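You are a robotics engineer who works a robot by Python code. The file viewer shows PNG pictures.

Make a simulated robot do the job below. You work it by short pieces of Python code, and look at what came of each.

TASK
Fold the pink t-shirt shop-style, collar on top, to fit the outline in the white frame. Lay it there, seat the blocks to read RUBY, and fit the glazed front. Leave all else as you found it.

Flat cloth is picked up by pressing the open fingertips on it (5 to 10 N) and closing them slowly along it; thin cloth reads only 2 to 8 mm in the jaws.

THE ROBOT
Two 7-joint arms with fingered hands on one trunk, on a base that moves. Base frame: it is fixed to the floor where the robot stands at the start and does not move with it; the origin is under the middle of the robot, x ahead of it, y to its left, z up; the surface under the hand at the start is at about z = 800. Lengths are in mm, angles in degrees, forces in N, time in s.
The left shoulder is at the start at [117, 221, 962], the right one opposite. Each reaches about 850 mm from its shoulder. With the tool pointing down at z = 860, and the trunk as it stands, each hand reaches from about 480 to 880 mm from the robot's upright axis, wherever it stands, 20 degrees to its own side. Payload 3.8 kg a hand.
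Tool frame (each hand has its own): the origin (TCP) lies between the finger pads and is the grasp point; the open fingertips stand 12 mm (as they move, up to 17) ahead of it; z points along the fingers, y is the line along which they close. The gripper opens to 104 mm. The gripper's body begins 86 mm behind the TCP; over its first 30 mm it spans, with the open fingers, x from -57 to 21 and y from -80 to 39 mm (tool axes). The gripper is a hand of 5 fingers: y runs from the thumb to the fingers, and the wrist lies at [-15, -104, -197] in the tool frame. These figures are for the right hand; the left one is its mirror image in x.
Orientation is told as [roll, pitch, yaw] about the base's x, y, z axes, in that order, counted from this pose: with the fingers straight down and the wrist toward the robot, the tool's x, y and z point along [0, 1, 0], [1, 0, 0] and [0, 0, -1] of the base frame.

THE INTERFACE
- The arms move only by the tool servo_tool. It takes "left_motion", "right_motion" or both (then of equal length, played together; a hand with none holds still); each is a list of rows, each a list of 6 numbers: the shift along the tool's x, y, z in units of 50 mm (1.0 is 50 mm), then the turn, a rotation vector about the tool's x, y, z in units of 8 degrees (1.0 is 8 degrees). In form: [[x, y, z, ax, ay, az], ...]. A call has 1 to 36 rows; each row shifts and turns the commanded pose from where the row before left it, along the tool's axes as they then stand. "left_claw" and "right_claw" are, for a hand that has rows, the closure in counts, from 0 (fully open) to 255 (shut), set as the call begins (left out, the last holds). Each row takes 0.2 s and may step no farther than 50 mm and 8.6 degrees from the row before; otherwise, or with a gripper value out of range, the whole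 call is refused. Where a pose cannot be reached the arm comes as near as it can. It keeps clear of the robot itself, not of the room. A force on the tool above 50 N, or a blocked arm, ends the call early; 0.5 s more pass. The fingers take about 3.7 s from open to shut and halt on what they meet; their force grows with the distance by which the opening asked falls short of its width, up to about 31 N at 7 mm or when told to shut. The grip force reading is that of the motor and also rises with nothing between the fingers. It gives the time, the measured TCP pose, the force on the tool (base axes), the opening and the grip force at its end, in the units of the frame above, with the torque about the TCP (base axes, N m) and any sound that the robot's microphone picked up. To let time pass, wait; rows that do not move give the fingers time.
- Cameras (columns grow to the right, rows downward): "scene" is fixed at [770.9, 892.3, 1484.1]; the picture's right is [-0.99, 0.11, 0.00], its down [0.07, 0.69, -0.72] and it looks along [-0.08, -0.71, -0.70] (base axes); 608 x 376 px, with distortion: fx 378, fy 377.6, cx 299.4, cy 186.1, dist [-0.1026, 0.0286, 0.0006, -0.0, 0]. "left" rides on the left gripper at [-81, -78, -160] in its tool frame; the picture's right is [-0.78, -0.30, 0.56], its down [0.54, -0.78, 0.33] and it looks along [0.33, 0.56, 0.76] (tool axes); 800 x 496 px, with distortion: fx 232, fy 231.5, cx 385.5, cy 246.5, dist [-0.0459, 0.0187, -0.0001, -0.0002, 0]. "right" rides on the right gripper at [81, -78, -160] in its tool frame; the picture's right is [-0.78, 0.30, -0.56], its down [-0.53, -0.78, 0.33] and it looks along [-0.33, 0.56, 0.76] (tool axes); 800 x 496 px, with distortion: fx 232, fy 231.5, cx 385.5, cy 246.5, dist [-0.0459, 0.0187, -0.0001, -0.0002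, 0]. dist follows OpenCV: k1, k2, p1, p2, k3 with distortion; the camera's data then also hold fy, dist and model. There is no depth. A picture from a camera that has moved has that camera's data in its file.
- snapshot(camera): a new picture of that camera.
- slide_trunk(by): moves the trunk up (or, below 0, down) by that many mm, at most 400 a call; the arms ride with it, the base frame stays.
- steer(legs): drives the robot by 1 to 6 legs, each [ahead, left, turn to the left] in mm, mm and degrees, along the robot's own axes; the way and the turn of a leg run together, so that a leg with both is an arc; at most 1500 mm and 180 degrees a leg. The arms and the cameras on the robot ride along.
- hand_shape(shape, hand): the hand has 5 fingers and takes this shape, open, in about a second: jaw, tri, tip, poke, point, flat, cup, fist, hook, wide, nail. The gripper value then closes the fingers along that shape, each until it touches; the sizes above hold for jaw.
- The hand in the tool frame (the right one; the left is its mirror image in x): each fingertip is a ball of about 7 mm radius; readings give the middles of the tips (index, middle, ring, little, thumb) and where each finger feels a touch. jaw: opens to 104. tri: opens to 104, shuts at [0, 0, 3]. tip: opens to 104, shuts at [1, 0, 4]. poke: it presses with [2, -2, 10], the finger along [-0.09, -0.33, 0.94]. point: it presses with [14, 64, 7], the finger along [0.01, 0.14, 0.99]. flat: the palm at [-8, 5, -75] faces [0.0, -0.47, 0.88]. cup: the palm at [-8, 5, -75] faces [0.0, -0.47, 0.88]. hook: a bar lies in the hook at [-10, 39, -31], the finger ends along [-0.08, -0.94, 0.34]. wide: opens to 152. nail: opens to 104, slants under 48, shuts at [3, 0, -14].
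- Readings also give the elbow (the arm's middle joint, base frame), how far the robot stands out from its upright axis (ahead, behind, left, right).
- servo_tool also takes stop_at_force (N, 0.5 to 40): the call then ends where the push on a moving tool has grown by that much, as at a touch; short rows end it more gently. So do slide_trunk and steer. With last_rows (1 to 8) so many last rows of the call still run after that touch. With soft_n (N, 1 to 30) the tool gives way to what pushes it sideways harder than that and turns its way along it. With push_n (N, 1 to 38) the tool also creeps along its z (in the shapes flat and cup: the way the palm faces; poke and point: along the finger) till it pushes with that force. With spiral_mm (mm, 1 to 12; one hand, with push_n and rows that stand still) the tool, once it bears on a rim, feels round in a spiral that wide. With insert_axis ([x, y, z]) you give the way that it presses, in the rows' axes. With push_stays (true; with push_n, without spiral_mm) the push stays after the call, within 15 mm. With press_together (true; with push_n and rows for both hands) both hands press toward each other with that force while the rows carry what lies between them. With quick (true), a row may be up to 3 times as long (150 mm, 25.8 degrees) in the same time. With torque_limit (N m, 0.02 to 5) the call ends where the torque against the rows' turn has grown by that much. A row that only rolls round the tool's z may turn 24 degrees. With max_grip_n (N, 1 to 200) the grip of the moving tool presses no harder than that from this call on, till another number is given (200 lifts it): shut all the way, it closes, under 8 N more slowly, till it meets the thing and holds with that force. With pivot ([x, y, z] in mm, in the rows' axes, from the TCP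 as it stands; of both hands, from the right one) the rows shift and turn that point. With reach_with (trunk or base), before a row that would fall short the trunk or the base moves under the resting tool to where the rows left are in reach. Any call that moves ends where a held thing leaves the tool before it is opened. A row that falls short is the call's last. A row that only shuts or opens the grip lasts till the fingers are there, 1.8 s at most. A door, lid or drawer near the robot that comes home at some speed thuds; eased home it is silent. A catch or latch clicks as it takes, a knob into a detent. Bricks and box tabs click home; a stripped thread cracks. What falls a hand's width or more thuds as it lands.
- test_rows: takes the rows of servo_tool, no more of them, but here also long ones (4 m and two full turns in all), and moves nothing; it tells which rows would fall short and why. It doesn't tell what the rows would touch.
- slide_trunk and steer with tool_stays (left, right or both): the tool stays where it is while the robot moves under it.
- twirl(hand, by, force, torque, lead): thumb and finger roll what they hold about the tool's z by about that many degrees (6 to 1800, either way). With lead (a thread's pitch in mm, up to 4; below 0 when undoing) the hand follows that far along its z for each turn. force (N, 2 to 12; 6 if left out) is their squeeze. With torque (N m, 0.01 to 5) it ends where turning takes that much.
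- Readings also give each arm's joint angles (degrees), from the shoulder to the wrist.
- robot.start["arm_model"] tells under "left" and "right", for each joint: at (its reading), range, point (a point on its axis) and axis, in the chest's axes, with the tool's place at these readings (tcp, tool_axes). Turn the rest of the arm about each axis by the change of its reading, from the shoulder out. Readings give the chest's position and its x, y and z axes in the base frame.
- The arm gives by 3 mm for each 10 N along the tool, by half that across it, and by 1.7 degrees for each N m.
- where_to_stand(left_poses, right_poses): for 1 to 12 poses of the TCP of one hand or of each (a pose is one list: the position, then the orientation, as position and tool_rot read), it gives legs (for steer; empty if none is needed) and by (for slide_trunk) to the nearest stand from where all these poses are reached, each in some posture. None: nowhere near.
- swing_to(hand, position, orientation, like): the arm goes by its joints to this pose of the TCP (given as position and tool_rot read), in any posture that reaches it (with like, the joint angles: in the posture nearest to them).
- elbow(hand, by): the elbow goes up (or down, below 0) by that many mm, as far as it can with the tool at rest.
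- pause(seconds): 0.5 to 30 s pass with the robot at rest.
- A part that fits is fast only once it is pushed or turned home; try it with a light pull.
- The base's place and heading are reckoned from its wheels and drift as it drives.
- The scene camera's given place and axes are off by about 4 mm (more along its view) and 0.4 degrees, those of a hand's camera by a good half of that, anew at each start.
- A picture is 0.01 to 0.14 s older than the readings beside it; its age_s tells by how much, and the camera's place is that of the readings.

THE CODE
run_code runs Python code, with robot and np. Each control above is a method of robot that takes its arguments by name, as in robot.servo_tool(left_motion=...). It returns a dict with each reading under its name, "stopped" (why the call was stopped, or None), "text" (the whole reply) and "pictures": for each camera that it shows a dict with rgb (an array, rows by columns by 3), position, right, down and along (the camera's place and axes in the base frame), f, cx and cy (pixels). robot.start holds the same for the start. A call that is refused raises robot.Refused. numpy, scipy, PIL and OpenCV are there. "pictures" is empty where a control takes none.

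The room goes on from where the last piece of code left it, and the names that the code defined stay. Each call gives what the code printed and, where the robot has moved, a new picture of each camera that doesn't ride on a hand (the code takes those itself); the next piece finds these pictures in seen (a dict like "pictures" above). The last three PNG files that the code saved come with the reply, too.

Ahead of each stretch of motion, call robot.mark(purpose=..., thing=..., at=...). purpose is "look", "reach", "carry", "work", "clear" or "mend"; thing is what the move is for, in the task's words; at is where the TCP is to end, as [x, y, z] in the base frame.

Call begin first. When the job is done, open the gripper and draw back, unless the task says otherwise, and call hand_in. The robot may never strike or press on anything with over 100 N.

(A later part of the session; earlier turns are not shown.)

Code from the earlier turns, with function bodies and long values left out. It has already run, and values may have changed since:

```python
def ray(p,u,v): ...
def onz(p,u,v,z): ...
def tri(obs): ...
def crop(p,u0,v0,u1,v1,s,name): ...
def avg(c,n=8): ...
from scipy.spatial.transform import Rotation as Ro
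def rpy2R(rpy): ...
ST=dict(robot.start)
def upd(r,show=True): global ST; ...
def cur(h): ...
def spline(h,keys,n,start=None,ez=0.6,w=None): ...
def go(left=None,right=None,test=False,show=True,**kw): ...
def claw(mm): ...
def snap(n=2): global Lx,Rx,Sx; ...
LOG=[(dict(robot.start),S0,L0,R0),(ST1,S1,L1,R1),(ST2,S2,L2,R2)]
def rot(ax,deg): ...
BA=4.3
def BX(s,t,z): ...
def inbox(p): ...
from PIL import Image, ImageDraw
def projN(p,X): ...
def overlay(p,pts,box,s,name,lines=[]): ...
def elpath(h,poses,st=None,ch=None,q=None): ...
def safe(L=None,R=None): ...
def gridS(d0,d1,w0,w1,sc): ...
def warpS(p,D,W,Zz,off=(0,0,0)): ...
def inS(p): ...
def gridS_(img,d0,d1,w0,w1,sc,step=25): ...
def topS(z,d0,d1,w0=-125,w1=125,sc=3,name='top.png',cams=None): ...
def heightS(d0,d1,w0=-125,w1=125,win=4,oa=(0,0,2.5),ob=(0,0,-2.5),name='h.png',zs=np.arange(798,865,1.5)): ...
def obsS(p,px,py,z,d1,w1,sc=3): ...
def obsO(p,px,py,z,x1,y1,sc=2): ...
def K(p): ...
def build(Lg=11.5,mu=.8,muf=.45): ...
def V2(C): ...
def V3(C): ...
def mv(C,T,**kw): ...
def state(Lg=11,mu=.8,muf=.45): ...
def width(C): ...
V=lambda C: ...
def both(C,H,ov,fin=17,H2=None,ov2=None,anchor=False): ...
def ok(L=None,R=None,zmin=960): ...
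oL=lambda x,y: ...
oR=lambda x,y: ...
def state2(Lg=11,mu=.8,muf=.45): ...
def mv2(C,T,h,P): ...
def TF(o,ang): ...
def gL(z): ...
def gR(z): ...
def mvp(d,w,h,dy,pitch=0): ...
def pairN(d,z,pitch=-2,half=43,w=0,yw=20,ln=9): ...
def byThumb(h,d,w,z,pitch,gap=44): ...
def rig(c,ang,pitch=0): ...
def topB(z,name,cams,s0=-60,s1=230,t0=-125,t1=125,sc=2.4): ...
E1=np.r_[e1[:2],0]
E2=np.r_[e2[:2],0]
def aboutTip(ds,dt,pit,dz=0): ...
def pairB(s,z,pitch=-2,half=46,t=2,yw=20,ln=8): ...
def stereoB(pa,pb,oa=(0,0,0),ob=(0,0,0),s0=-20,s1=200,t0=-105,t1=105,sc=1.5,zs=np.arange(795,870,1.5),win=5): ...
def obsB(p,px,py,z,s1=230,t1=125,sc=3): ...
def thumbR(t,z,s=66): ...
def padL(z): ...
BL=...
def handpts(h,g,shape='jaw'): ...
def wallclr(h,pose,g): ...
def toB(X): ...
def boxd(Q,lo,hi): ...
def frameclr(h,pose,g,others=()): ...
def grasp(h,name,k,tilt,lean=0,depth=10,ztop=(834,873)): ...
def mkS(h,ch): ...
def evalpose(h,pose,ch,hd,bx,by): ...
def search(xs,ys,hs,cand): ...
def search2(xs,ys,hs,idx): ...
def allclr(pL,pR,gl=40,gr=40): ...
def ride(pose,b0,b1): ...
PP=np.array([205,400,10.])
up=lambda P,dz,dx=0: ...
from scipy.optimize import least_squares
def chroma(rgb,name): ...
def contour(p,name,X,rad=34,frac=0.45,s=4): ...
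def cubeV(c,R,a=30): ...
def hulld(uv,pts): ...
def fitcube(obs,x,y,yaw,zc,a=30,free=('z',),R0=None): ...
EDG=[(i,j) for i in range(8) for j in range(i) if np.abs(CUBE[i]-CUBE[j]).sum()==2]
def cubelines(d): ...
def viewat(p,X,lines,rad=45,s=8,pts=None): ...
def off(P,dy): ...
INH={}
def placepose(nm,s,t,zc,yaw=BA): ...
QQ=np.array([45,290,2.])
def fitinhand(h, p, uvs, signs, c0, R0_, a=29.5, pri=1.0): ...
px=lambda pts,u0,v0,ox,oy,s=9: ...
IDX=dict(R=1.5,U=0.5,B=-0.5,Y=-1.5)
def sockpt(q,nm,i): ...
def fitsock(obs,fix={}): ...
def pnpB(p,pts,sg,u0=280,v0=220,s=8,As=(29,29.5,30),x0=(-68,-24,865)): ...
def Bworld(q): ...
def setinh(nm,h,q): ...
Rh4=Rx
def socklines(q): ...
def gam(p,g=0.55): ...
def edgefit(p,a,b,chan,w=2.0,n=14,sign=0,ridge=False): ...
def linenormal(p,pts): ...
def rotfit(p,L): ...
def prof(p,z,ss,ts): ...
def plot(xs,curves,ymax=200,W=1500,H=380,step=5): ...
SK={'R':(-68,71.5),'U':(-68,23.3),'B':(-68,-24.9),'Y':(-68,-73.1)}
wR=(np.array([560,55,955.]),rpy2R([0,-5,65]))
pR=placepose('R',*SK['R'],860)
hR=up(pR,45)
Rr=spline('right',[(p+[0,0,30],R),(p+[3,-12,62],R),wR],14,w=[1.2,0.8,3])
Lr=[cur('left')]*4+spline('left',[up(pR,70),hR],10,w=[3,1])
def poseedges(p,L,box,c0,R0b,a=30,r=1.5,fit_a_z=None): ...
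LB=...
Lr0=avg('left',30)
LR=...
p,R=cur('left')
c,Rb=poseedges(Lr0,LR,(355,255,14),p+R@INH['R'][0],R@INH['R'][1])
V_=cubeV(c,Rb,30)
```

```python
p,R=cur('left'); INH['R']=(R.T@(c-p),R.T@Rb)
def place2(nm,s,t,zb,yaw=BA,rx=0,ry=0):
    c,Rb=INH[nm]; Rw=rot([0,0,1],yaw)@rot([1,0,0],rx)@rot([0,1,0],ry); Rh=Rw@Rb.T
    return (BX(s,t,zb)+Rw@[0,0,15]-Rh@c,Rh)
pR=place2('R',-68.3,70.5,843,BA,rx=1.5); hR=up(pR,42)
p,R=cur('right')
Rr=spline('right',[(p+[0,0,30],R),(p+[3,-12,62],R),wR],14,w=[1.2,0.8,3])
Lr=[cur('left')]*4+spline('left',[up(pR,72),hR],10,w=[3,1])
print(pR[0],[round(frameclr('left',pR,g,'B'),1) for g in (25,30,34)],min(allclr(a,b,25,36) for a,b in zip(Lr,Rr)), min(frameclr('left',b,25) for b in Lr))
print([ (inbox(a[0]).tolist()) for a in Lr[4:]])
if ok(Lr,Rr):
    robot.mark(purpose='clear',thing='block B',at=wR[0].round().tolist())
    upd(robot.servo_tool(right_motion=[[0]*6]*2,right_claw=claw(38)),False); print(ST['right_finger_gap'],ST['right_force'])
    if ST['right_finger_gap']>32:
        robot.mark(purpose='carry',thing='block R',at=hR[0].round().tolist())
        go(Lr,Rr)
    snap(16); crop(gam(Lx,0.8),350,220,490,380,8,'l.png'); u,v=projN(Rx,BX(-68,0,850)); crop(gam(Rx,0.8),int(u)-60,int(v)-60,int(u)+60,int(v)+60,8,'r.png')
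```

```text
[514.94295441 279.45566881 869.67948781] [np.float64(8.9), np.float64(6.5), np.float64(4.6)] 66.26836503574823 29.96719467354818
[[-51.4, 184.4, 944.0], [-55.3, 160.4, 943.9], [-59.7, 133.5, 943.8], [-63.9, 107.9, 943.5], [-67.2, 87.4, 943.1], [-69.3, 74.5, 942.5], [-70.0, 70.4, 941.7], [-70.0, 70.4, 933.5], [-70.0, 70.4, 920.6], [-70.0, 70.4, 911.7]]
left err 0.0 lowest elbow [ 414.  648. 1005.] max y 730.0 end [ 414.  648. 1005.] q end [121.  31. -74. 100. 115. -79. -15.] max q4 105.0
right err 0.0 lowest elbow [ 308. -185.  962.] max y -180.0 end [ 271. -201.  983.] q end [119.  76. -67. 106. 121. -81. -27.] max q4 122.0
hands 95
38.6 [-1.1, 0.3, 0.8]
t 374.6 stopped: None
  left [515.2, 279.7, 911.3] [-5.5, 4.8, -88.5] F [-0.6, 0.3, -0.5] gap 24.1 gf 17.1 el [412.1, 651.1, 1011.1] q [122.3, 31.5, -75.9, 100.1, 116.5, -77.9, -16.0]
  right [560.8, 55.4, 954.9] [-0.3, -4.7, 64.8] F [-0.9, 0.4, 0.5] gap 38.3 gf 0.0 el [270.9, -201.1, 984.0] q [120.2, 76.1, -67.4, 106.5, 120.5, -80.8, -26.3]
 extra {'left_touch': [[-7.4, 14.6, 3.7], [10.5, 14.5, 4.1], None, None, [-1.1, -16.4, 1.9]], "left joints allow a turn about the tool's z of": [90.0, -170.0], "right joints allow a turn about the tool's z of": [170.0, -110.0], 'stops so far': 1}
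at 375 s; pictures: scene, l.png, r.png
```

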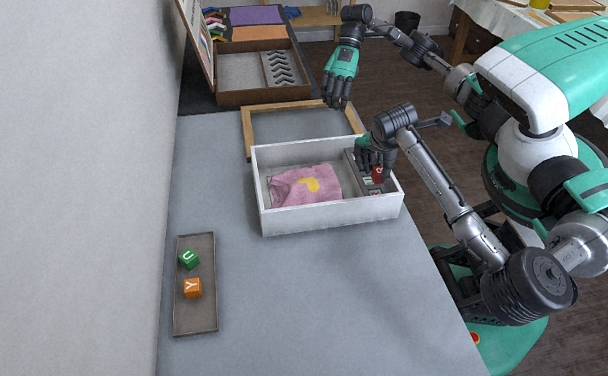

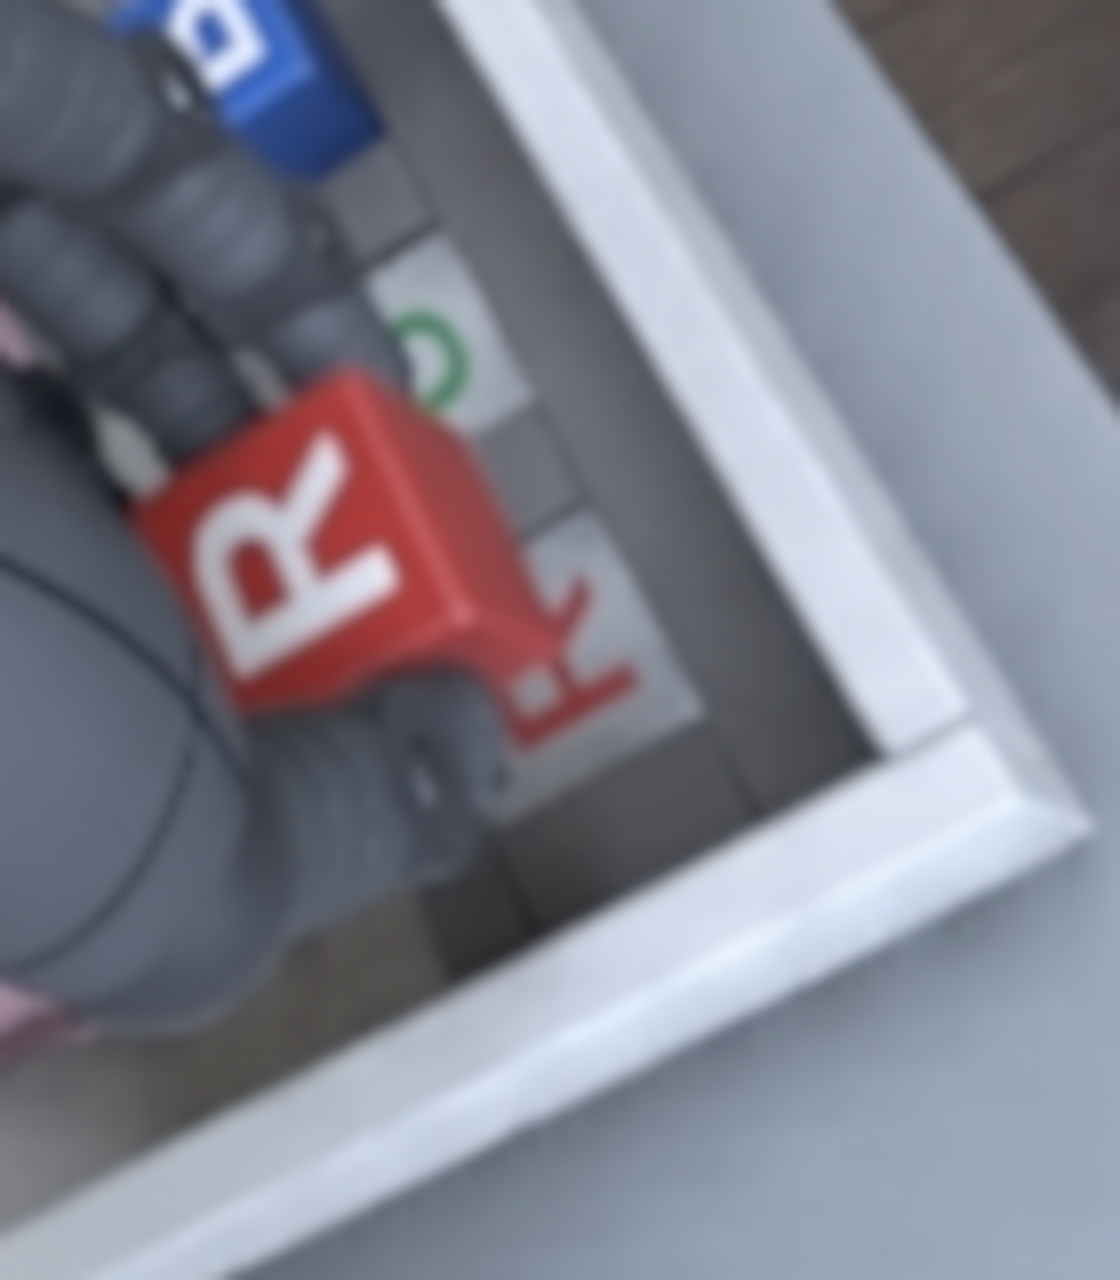

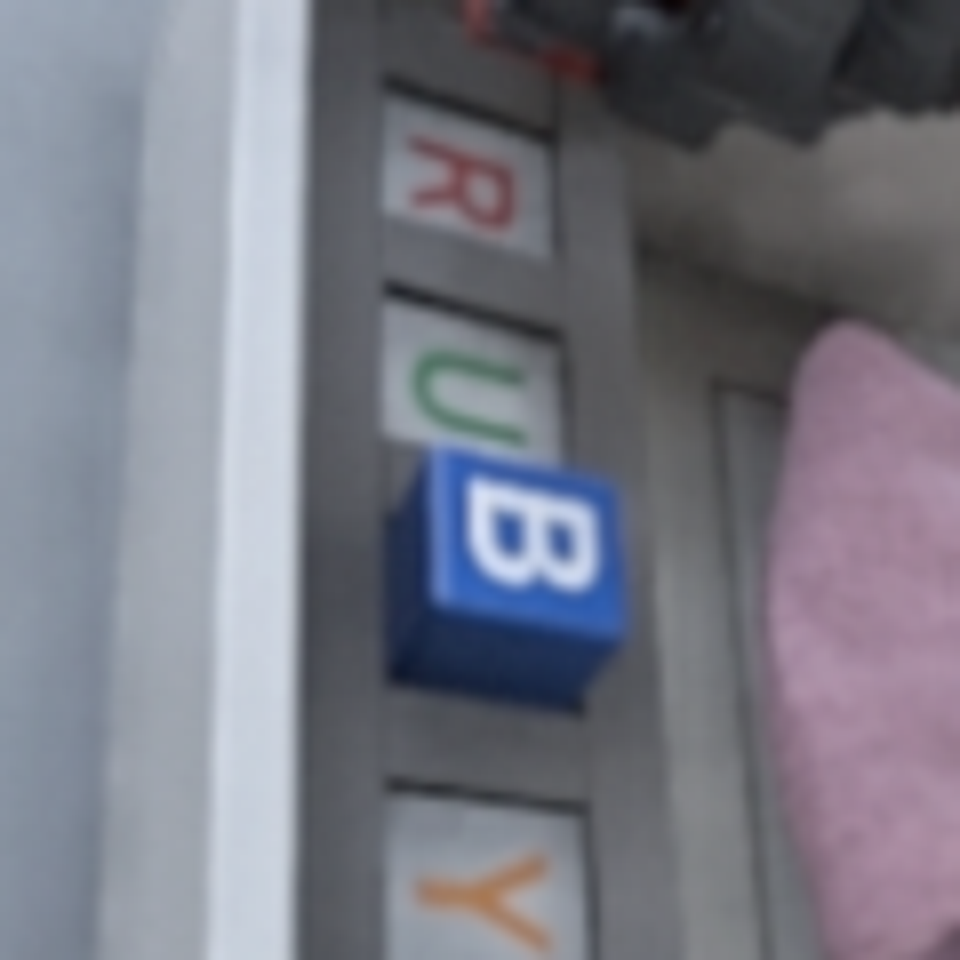

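```python
def sockedges(p,L,box,z=None,pitch=48.3,w=32.5):
    """L: (kind,name,a,b,chan); kind: hi/lo (t rims), near/far"""
    E=[(k,nm,edgefit(p,*px([a,b],box[0],box[1],0,0,box[2]),ch,w=1.8)) for k,nm,a,b,ch in L]
    def f(q):
        s0,t0,a,zz=q; zz=z or zz; res=[]
        for k,nm,pts in E:
            Q=toB(np.array([onz(p,u,v,zz) for u,v in pts]))[:,:2]-[s0,t0]; aa=np.radians(a); S=Q@[np.cos(aa),np.sin(aa)]; T=Q@[-np.sin(aa),np.cos(aa)]
            res.append({'hi':T-IDX[nm]*pitch-w/2,'lo':T-IDX[nm]*pitch+w/2,'near':S+w/2,'far':S-w/2}[k])
        return np.concatenate(res)
    o=least_squares(f,[-68,-1,0,847]); q=np.array([o.x[0],o.x[1],z or o.x[3],pitch,w,o.x[2]]); print(q.round(2),'rms',np.sqrt(np.mean(o.fun**2)).round(2),[round(float(m.mean()),2) for m in np.split(o.fun,len(E))]); return q
def sockc(q,nm): return toB(np.mean([sockpt(q,nm,i) for i in range(4)],0)[None])[0]
Lr1=Lx
LS=[('hi','R',(525,815),(685,725),'l'),('hi','U',(482,436),(525,410),'l'),('near','R',(603,530),(695,695),'l'),('near','U',(452,255),(527,385),'l'),('hi','B',(328,176),(372,148),'b')]
qL=sockedges(Lr1,LS,(350,220,8)); print(sockc(qL,'R'))
qL2=sockedges(Lr1,LS[:4],(350,220,8)); print(sockc(qL2,'R'))
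p,R=cur('left'); c,Rb=poseedges(Lr1,LR[:3]+[LR[4],LR[5],LR[6]]+[(0,(0,1,-1),(828,706),(870,682),'rg',{})],(355,255,14),p+R@INH['R'][0],R@INH['R'][1]); print(R.T@(c-p))
print(inbox(p+R@INH['R'][0]), inbox(Lr1['position']))
```

```text
[-68.99   1.98 848.1   48.3   32.5    0.21] rms 0.17 [-0.12, 0.25, -0.03, 0.03, -0.12]
[-69.26292294  74.42925546 848.09878247]
[-68.57   1.48 846.24  48.3   32.5    0.28] rms 0.12 [-0.0, 0.0, -0.01, 0.01]
[-68.92327129  73.93315724 846.24070271]
c [-68.1  70.5 900.2] rot [ 1.6  0.6 -0.2] [] res [-0.14  0.03  0.01 -0.09  0.26  0.08 -0.06  0.15  0.15  0.06 -0.02] sd [0.07, 0.02, 0.09, 0.01, 0.01, 0.02, 0.01]
[ 2.64342426  0.99581092 10.87554809]
[-68.   70.3 899.6] [-131.7  138.1 1084.1]
at 375 s; pictures: none, as the robot has not moved
```

```python
for pt in px([(880,757),(500,950),(100,1165)],350,220,0,0,8): print(inbox(onz(Lr1,*pt,880)))
INH['R']=(np.array([2.7,1.1,11.1]),INH['R'][1])
pR1=place2('R',-69.2,74.3,850.5,BA+0.4,rx=1.2,ry=-0.3)
print(pR1[0],frameclr('left',pR1,25,'B'),frameclr('left',up(pR1,-9),32,'B'))
Lr=spline('left',[up(pR1,18),pR1],5,w=[1,1])
if ok(Lr,None):
    robot.mark(purpose='carry',thing='block R',at=pR1[0].round().tolist())
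    go(Lr,None,stop_at_force=4)
    snap(24); Lr2=Lx; Rr2=Rx
    crop(gam(Lx,0.7),350,220,470,360,9,'l.png'); u,v=projN(Rx,BX(-68,60,850)); print(int(u)-35,int(v)-35); crop(gam(Rx,0.7),int(u)-35,int(v)-35,int(u)+35,int(v)+35,14,'r.png')
```

```text
[-106.1  109.6  880. ]
[-59.5 108.7 880. ]
[ -3.3 109.2 880. ]
[513.68086166 283.19539039 876.84725937] 7.073573932664005 1.3237548447963903
left err 0.0 lowest elbow [408. 661. 999.] max y 661.0 end [408. 661. 999.] q end [120.  34. -79. 104. 114. -74. -16.] max q4 104.0
t 376.5 stopped: None
  left [513.8, 283.1, 876.9] [-5.4, 4.8, -88.5] F [-0.2, -0.5, -0.1] gap 23.8 gf 18.4 el [409.8, 660.1, 994.1] q [118.7, 33.5, -77.2, 103.6, 113.4, -75.1, -16.4]
  right [560.5, 55.5, 955.2] [-0.3, -4.7, 64.8] F [-1.0, 0.4, 0.3] gap 38.3 gf 0.0 el [270.9, -200.9, 983.1] q [120.3, 76.1, -67.3, 106.6, 120.6, -80.8, -26.2]
 extra {'left_touch': [[-6.0, 13.8, 4.0], [10.7, 14.1, 3.7], None, None, [-0.4, -16.2, 2.6]], "left joints allow a turn about the tool's z of": [110.0, -200.0], 'stops so far': 1}
266 126
at 377 s; pictures: scene, l.png, r.png
```

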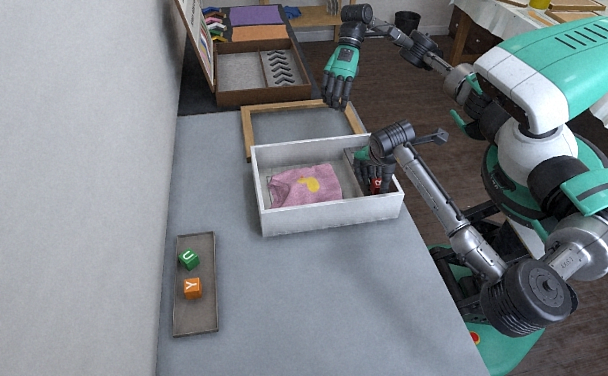

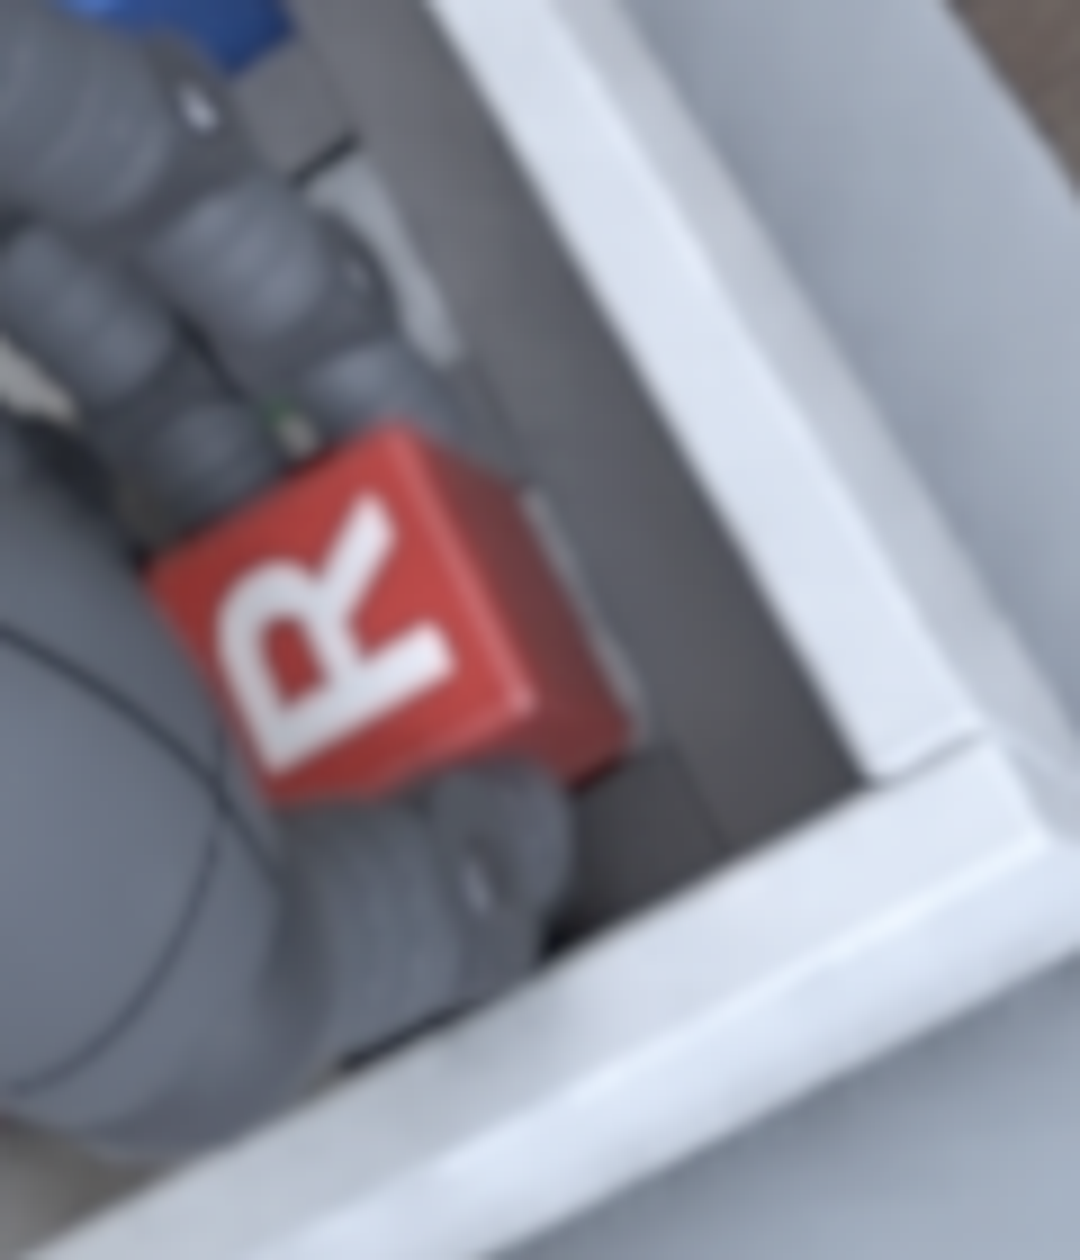

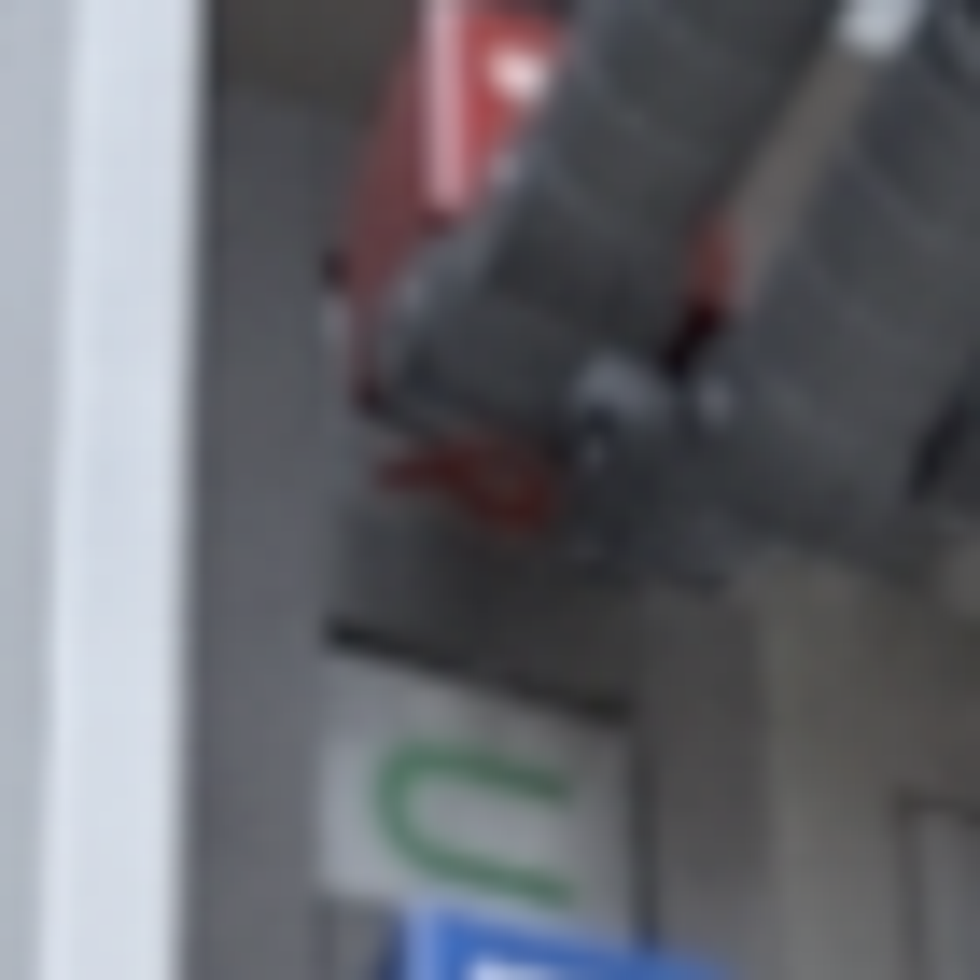

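```python
crop(gam(Rr2,0.7),266,110,346,230,10,'r.png')
p,R=cur('left'); c=p+R@INH['R'][0]; Rb=R@INH['R'][1]; V_=cubeV(c,Rb,30); cl=[[V_[i],V_[j]] for i,j in EDG]
Image.fromarray(np.ascontiguousarray(overlay(gam(Lr2,0.7),[],(350,220,450,330),10,None,cl+socklines(qL)))).save('l.png')
print(inbox(Rr2['position']),inbox(Lr2['position']))
```

```text
[-156.7 -194.8 1107.8] [-132.8  141.7 1049.5]
at 377 s; pictures: r.png, l.png
```

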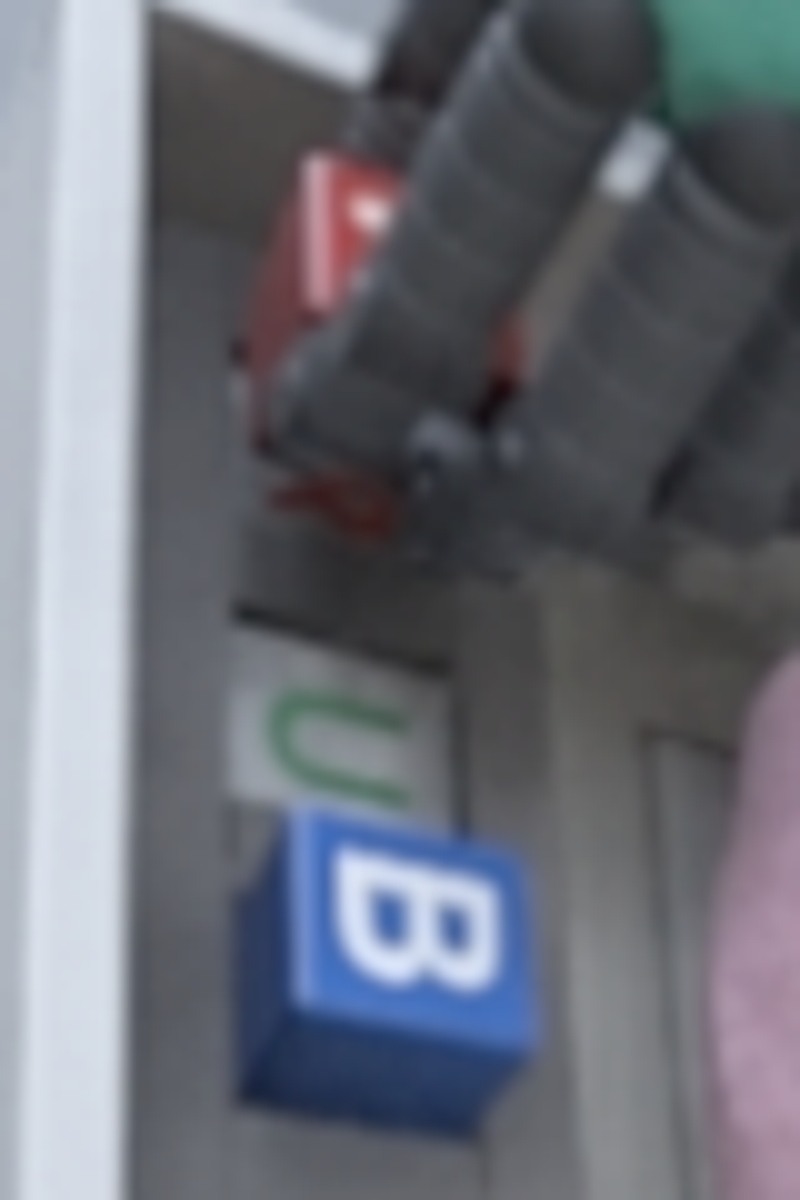

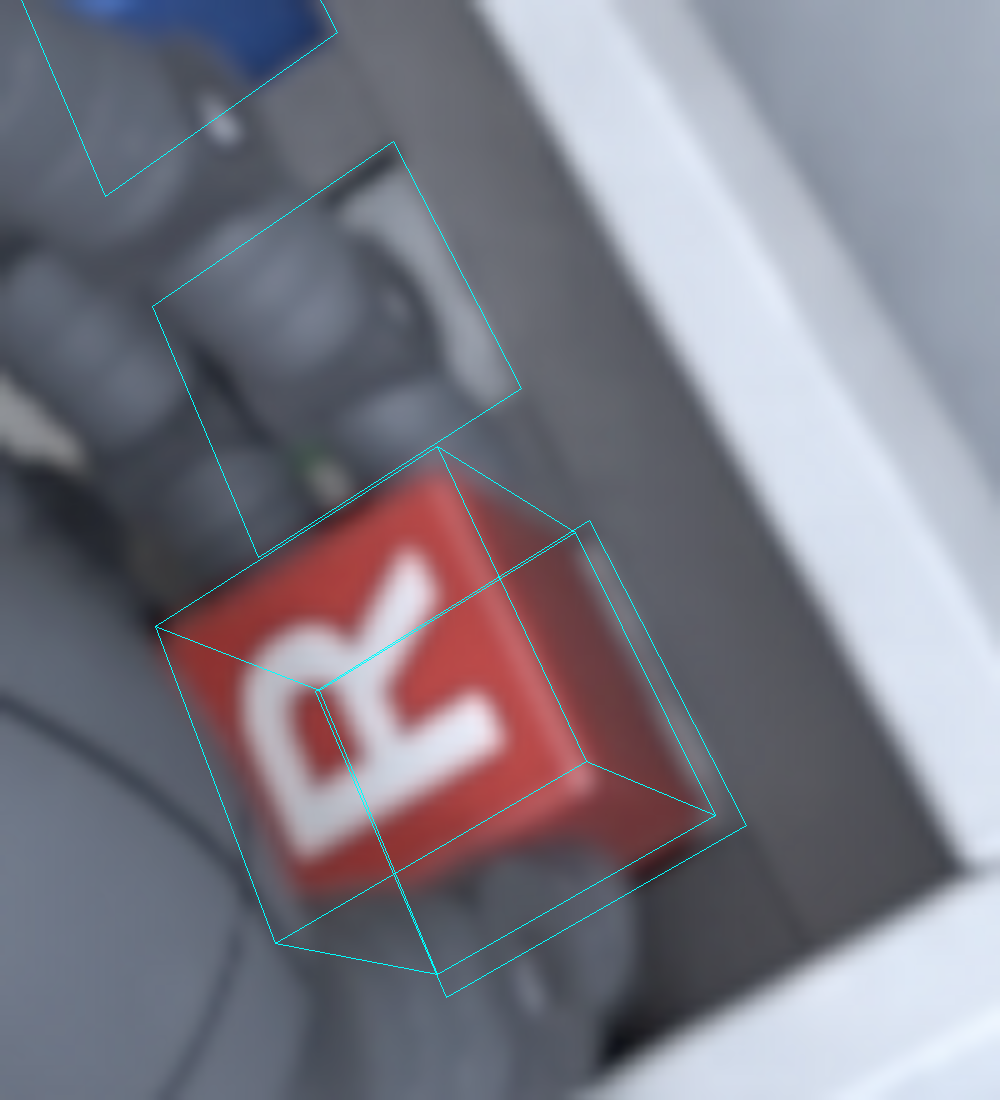

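```python
Rr1=LOG[-2][3]; u,v=projN(Rr1,BX(-68,0,850)); b0=(int(u)-60,int(v)-60,8)
RS=[('lo','R',(395,218),(540,258),'l'),('near','R',(385,110),(384,200),'l'),('near','U',(384,320),(384,420),'l'),('near','Y',(388,820),(390,950),'l'),('lo','B',(400,684),(570,712),'l')]
qR=sockedges(Rr1,RS[:4]+[RS[4]],b0)
cR={('R',0):(385,76),('R',1):(560,132),('R',2):(562,266),('R',3):(384,215),('U',0):(384,283),('U',1):(570,332),('U',3):(384,438),('Y',0):(386,778),('Y',1):(592,797)}
qR2=fitsock([(Rr1,cR,*b0)],{3:48.3})
print(np.array(Rr1['position'])-Rr2['position'])
LS2=[('near','R',(552,510),(640,690),'l'),('near','U',(378,180),(452,330),'l'),('hi','B',(245,68),(285,40),'b'),('hi','U',(440,368),(458,357),'l')]
crop(gam(Lr2,0.6),355,255,435,325,14,'l.png')
crop(gam(Rr2,0.6),280,118,330,173,18,'r.png')
```

```text
[-67.7    2.01 845.    48.3   32.5   -0.01] rms 0.16 [-0.0, 0.06, -0.11, 0.06, 0.0]
[-67.09   2.51 844.01  48.3   32.8    0.03] rms 0.26
[ 0.4 -0.1 -0.3]
at 377 s; pictures: l.png, r.png
```

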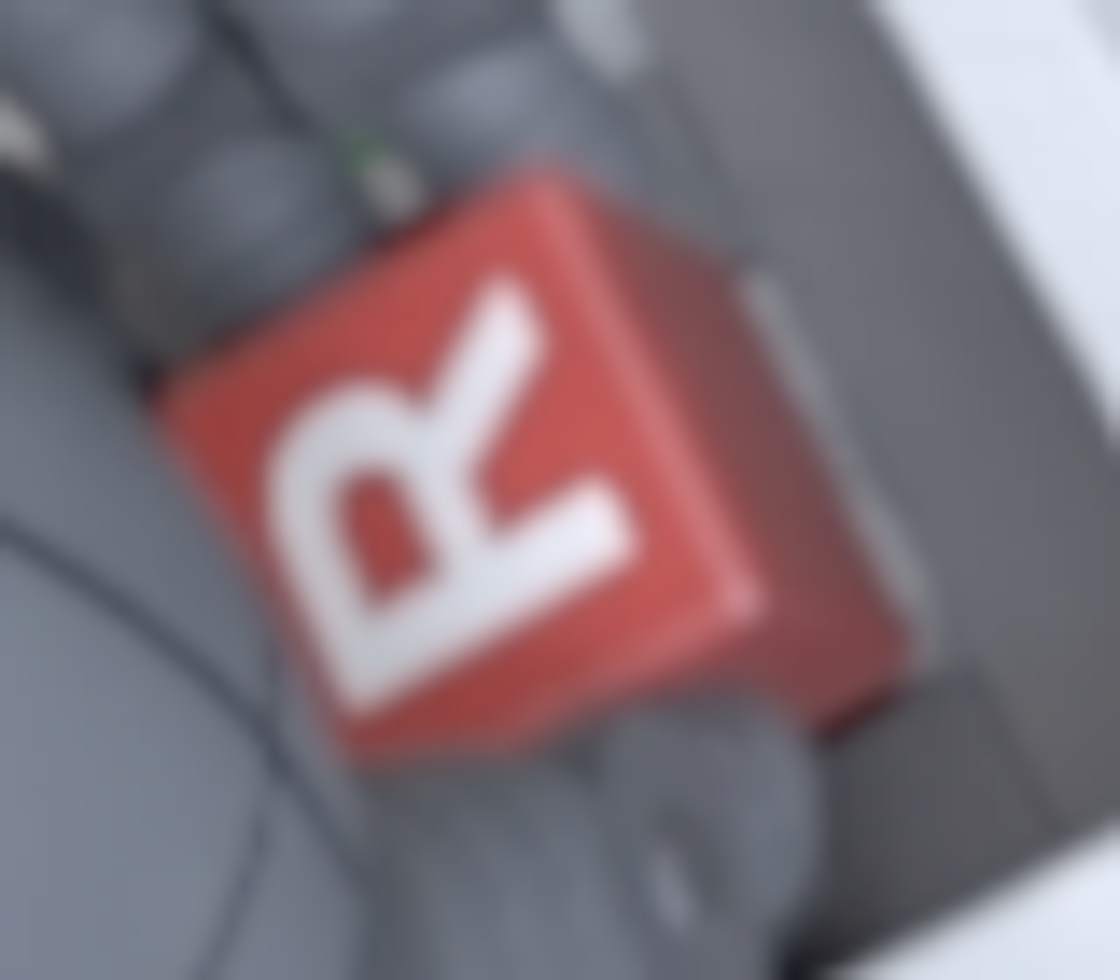

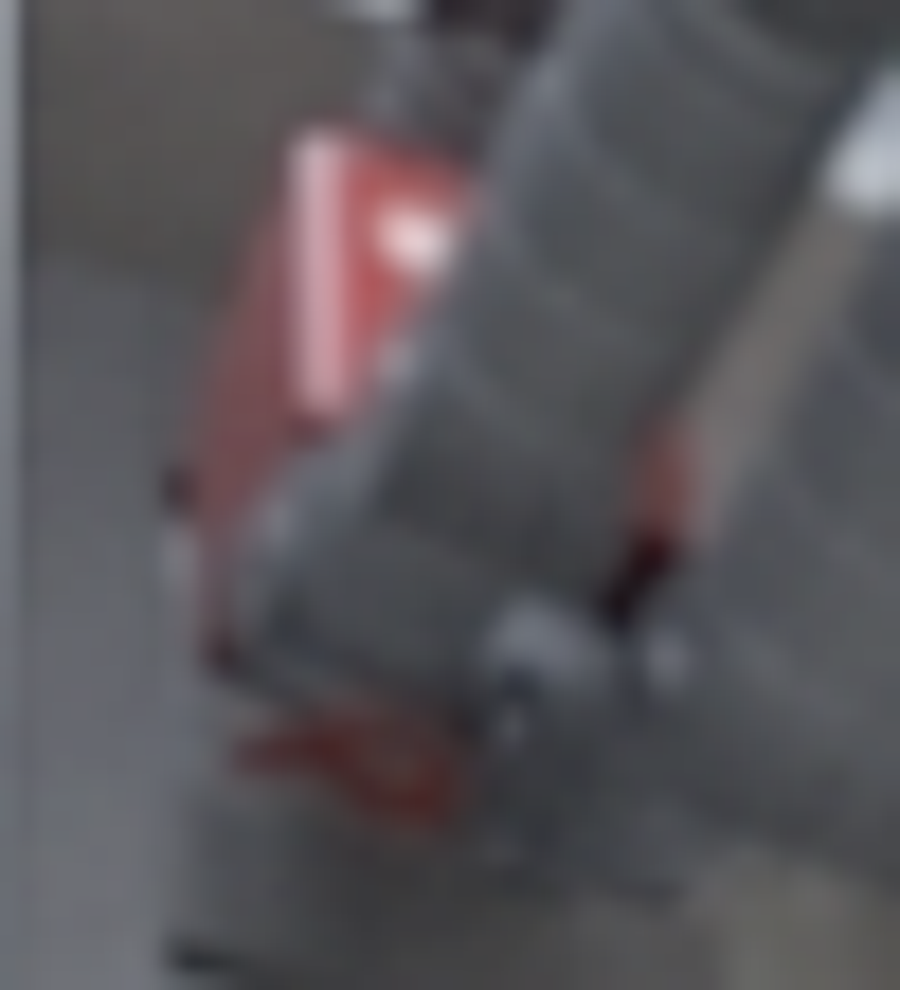

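```python
qL3=sockedges(Lr2,[('near','R',(552,510),(640,690),'g'),('near','U',(378,180),(452,330),'l'),('hi','B',(245,68),(285,40),'b'),('hi','R',(640,752),(668,737),'l'),('hi','U',(442,367),(458,357),'l')][1:],(350,220,9))
print(sockc(qL3,'R'))
LR2=[(0,(0,-1,1),(200,385),(505,185),'rg',{}),(2,(-1,-1,0),(590,182),(710,258),'rg',{}),(1,(-1,0,-1),(760,320),(900,600),'rg',{}),(0,(0,1,-1),(828,725),(895,688),'rg',{}),(0,None,(390,697),(610,572),'l',{}),(1,None,(284,572),(336,686),'l',dict(w=1.5)),(1,None,(595,280),(720,535),'l',dict(ridge=True,w=1.5))]
p,R=cur('left'); c,Rb=poseedges(Lr2,LR2,(355,255,14),p+R@INH['R'][0],R@INH['R'][1]); print(R.T@(c-p))
def shifted(p,q):  # move the camera so that the socket row stands at s=-68,t=0,z=847
    d=BX(-68,0,847)-BX(*q[:3]); o=dict(p); o['position']=np.array(p['position'])+d; return o
for qq in (qL,qL2,qL3):
    A=shifted(Lr2,qq); B_=shifted(Rr2,qR)
    for a_,b_ in (((745,602),(320,138)),((547,192),(322,410)),((735,268),(215,672))):
        X,e=tri([(A,*px([a_],355,255,0,0,14)[0]),(B_,*px([b_],280,118,0,0,18)[0])]); print(inbox(X),e)
    print('pnp centre',inbox(c)-qq[:3]+[-68,0,847],' socket t',1.5*48.3)
```

```text
[-68.76   0.68 847.16  48.3   32.5   -0.72] rms 0.26 [-0.0, -0.17, -0.18, 0.35]
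[-67.84095556  73.12156267 847.1603478 ]
c [-70.9  78.3 874.2] rot [-2.5 -0.4 -0.5] [] res [-0.02  0.01  0.01 -0.03 -0.13  0.03  0.15 -0.01 -0.   -0.08  0.05] sd [0.02, 0.04, 0.04, 0.05, 0.01, 0.01, 0.01]
[-0.0228299  -3.92160316  3.03268524]
[-83.4  88.9 883.9] [0.2, 0.2]
[-83.1  61.7 883. ] [0.0, 0.0]
[-83.6  60.5 855.7] [0.7, 0.7]
pnp centre [-69.90659673  76.32024322 873.10121753]  socket t 72.44999999999999
[-83.3  88.9 884. ] [0.1, 0.1]
[-83.1  61.4 883.3] [0.0, 0.0]
[-83.7  60.3 855.9] [0.7, 0.7]
pnp centre [-70.32588569  76.81600141 874.95929729]  socket t 72.44999999999999
[-83.1  89.7 883.3] [0.2, 0.2]
[-83.   62.3 882.5] [0.0, 0.0]
[-83.4  61.2 855.1] [0.8, 0.8]
pnp centre [-70.14281792  77.62264364 874.0396522 ]  socket t 72.44999999999999
at 377 s; pictures: none, as the robot has not moved
```

```python
p,R=cur('left')
Rn=rot([0,0,1],0.3)@R
d=np.r_[(E2*(-2.6)+E1*0.9)[:2],0]
Lr=[(p+d*0.7+[0,0,-1.5],Rn),(p+d+[0,0,-3.5],Rn)]+[(p+d+[0,0,-3.5-1.6*i],Rn) for i in range(1,10)]
robot.mark(purpose='carry',thing='block R',at=(p+d+[0,0,-13]).round().tolist())
r=go(Lr,None,stop_at_force=5)
snap(24); Lr3=Lx; Rr3=Rx
crop(gam(Lx,0.7),350,220,470,360,8,'l.png'); crop(gam(Rx,0.7),266,110,346,230,9,'r.png')
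```

```text
t 379.1 stopped: stopped in row 11 (left hand): the force on the tool changed by as much as was asked; the commanded pose now lies on the row's line, as far along as the tool got
  left [515.7, 280.7, 864.3] [-5.4, 4.8, -88.0] F [-0.3, -0.3, 1.5] gap 24.1 gf 18.2 el [410.8, 659.2, 988.0] q [117.4, 33.4, -77.8, 103.9, 111.9, -74.0, -16.1]
  right [560.3, 55.5, 955.2] [-0.3, -4.7, 64.8] F [-1.1, 0.6, 0.5] gap 38.3 gf 0.1 el [270.9, -200.9, 983.1] q [120.2, 76.1, -67.3, 106.6, 120.6, -80.8, -26.2]
 extra {'left_touch': [[-6.0, 13.8, 4.8], [10.9, 14.2, 4.6], None, None, [0.2, -15.9, 2.1]], "left joints allow a turn about the tool's z of": [130.0, -200.0], 'stops so far': 1, 'stopped in row 11 (left hand)': "the force on the tool changed by as much as was asked; the commanded pose now lies on the row's line, as far along as the tool got"}
at 379 s; pictures: scene, l.png, r.png
```

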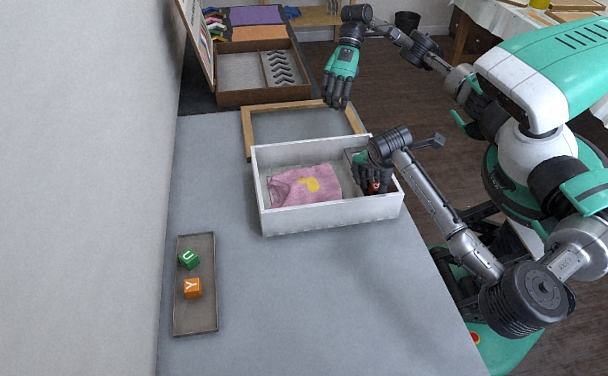

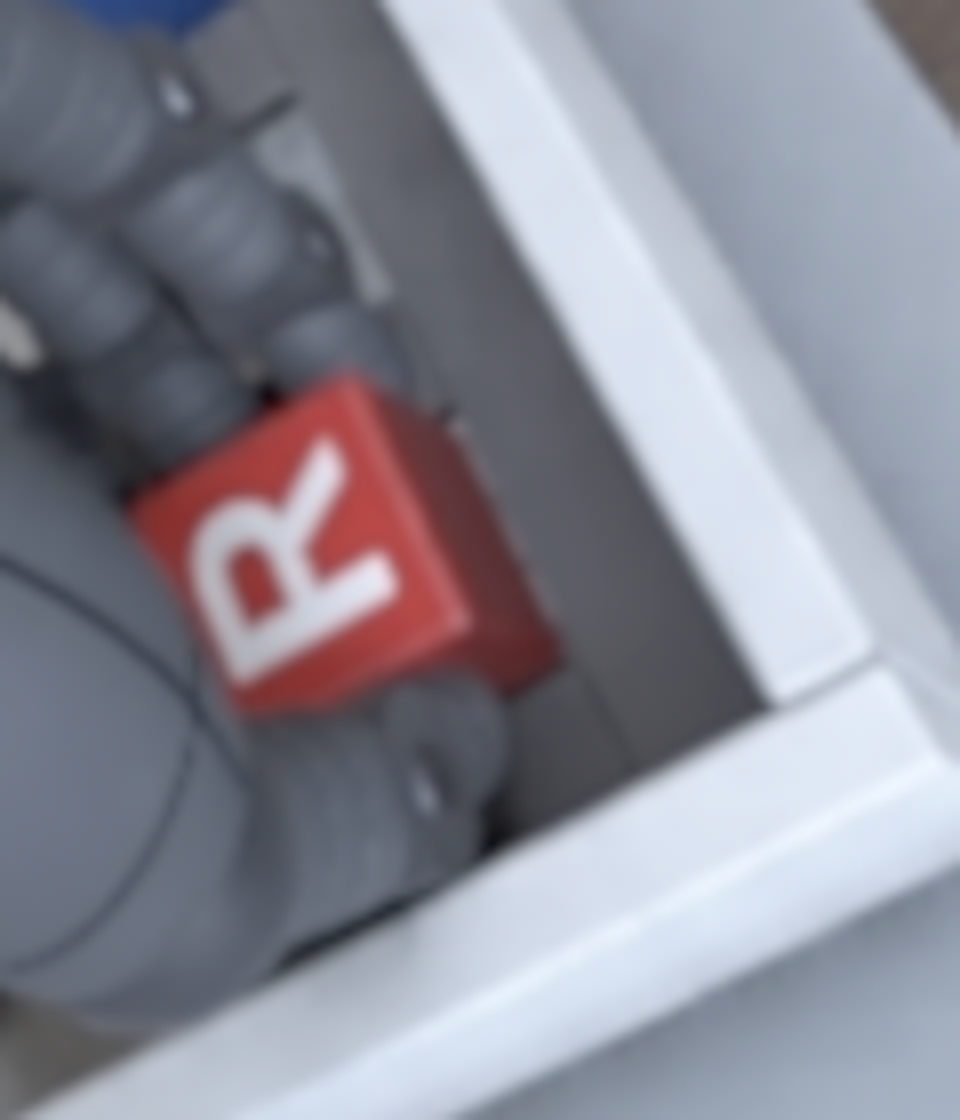

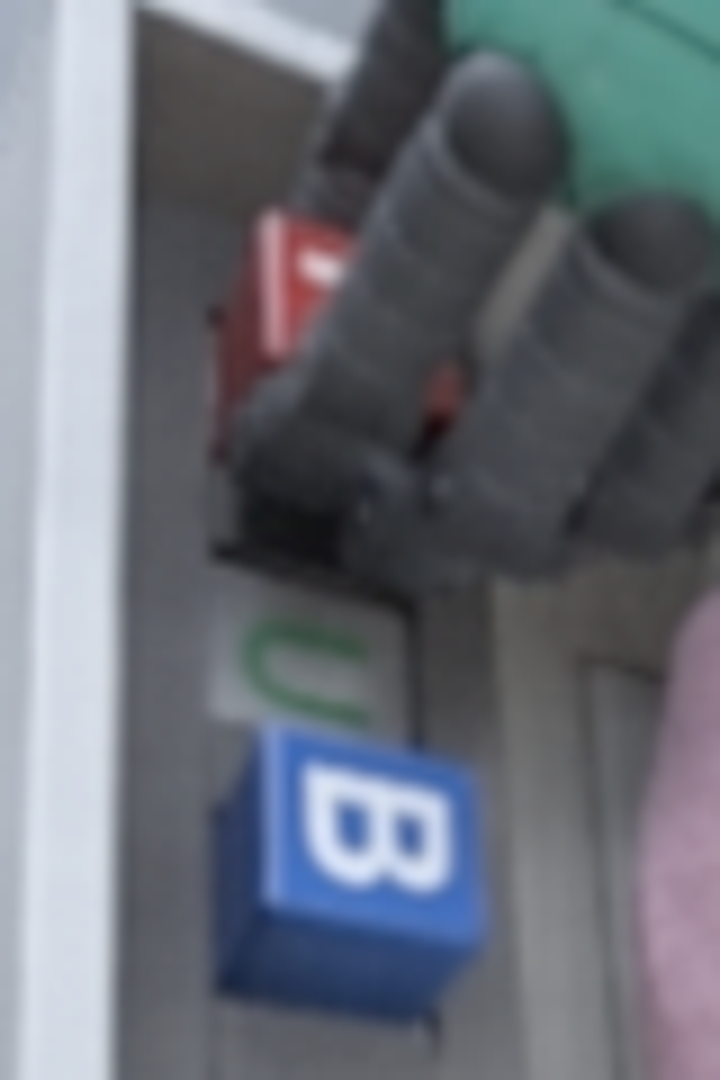

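```python
print(BL, PP, QQ)
print({k:ST[k] for k in ST if 'base' in k or 'chest' in k or 'trunk' in k})
for e in LOG[-22:]:
    s=e[0]; print(s['time_s'],s['left_position'],s['left_tool_rot'],s['right_position'],s['right_tool_rot'],[s[k] for k in s if k.startswith('base')])
gU=grasp('right','U',90,0,0,7,(831.5,872)); gY=grasp('left','Y',0,7,-8,8,(834.5,872))
print(gU[0][0],gY[0][0])
for g in (26,30,34): print(g,frameclr('right',gU[1],g,'RB'),frameclr('left',gY[1],g,'B'))
```

```text
{'R': (array([939.2, 543.9]), 108.2), 'Y': (array([937. , 480.8]), 4.4), 'U': (array([946.8, 407.9]), -137.7), 'B': (array([947.4, 350.6]), -72.7)} [205. 400.  10.] [ 45. 290.   2.]
{'trunk travel left (down, up)': [-67.0, 389.0], 'chest position': [126.2, 293.1, 974.2], 'chest axes': [[0.9233, 0.026, -0.3831], [-0.0281, 0.9996, 0.0001], [0.383, 0.0107, 0.9237]]}
306.1 [689.2, 269.0, 827.3] [-8.8, -4.1, -15.0] [694.5, 180.6, 822.4] [8.3, -3.6, 24.1] []
309.3 [687.3, 266.3, 828.0] [-8.8, -3.9, -15.1] [694.3, 180.7, 822.6] [8.3, -3.6, 24.1] []
311.4 [711.3, 272.9, 827.1] [-13.3, 8.7, -15.7] [694.4, 180.5, 822.7] [8.3, -3.7, 24.1] []
314.3 [697.8, 268.7, 826.6] [-10.2, 0.5, -15.1] [695.0, 180.6, 822.6] [8.3, -3.6, 24.1] []
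316.8 [698.3, 271.1, 906.3] [-6.8, -4.3, -15.5] [705.5, 175.8, 902.1] [7.0, -5.0, 24.3] []
320.9 [676.9, 264.0, 830.2] [-5.8, 1.3, -9.8] [685.9, 181.5, 823.1] [0.2, -9.0, 44.0] []
322.8 [681.1, 271.5, 927.1] [-8.2, -0.7, -15.3] [688.6, 172.5, 922.0] [7.8, -0.9, 24.2] []
328.2 [928.0, 545.6, 889.3] [-6.2, 7.1, 18.4] [938.1, 358.5, 888.3] [0.0, -7.9, 15.7] []
329.4 [936.2, 540.8, 852.7] [-6.1, 7.1, 18.3] [946.8, 350.7, 847.5] [-0.1, -8.2, 17.4] []
332.1 [937.9, 541.7, 827.8] [-6.0, 7.0, 18.3] [946.3, 352.0, 825.1] [-0.1, -8.1, 17.4] []
336.4 [753.8, 329.8, 924.5] [-6.1, 7.0, 10.1] [735.3, 141.0, 926.0] [0.0, -8.3, 9.2] []
341.0 [526.8, 411.7, 943.8] [-5.9, 7.1, -74.1] [521.4, 187.5, 929.6] [0.0, -8.0, 97.2] []
341.0 [526.8, 411.7, 943.8] [-5.9, 7.1, -74.1] [521.4, 187.5, 929.6] [0.0, -8.0, 97.2] []
344.1 [526.7, 411.6, 943.9] [-5.8, 7.1, -74.1] [520.3, 184.0, 878.2] [0.1, -8.1, 97.7] []
346.2 [526.6, 411.7, 943.8] [-5.8, 7.1, -74.1] [520.1, 182.2, 870.8] [0.1, -8.0, 97.2] []
363.3 [526.4, 411.5, 944.0] [-5.8, 7.1, -74.1] [522.4, 186.9, 866.3] [0.5, -6.8, 97.1] []
365.0 [526.6, 411.6, 943.9] [-5.8, 7.1, -74.1] [522.1, 184.6, 871.8] [-11.4, -6.1, 95.8] []
366.7 [526.5, 411.6, 943.9] [-5.8, 7.1, -74.1] [521.1, 184.6, 869.3] [-11.4, -6.0, 96.3] []
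369.3 [526.4, 411.6, 944.0] [-5.8, 7.1, -74.1] [520.7, 185.4, 863.4] [-11.3, -6.0, 96.3] []
374.6 [515.2, 279.7, 911.3] [-5.5, 4.8, -88.5] [560.8, 55.4, 954.9] [-0.3, -4.7, 64.8] []
376.5 [513.8, 283.1, 876.9] [-5.4, 4.8, -88.5] [560.5, 55.5, 955.2] [-0.3, -4.7, 64.8] []
379.1 [515.7, 280.7, 864.3] [-5.4, 4.8, -88.0] [560.3, 55.5, 955.2] [-0.3, -4.7, 64.8] []
[948.27926219 409.24602503 827.8       ] [937.54761306 479.31637483 830.01979776]
26 1.7048374515624616 -0.8773371738320819
30 -0.1313990600648811 1.1077551294505668
34 -1.857178393855543 3.0928474327332225
at 379 s; pictures: none, as the robot has not moved
```

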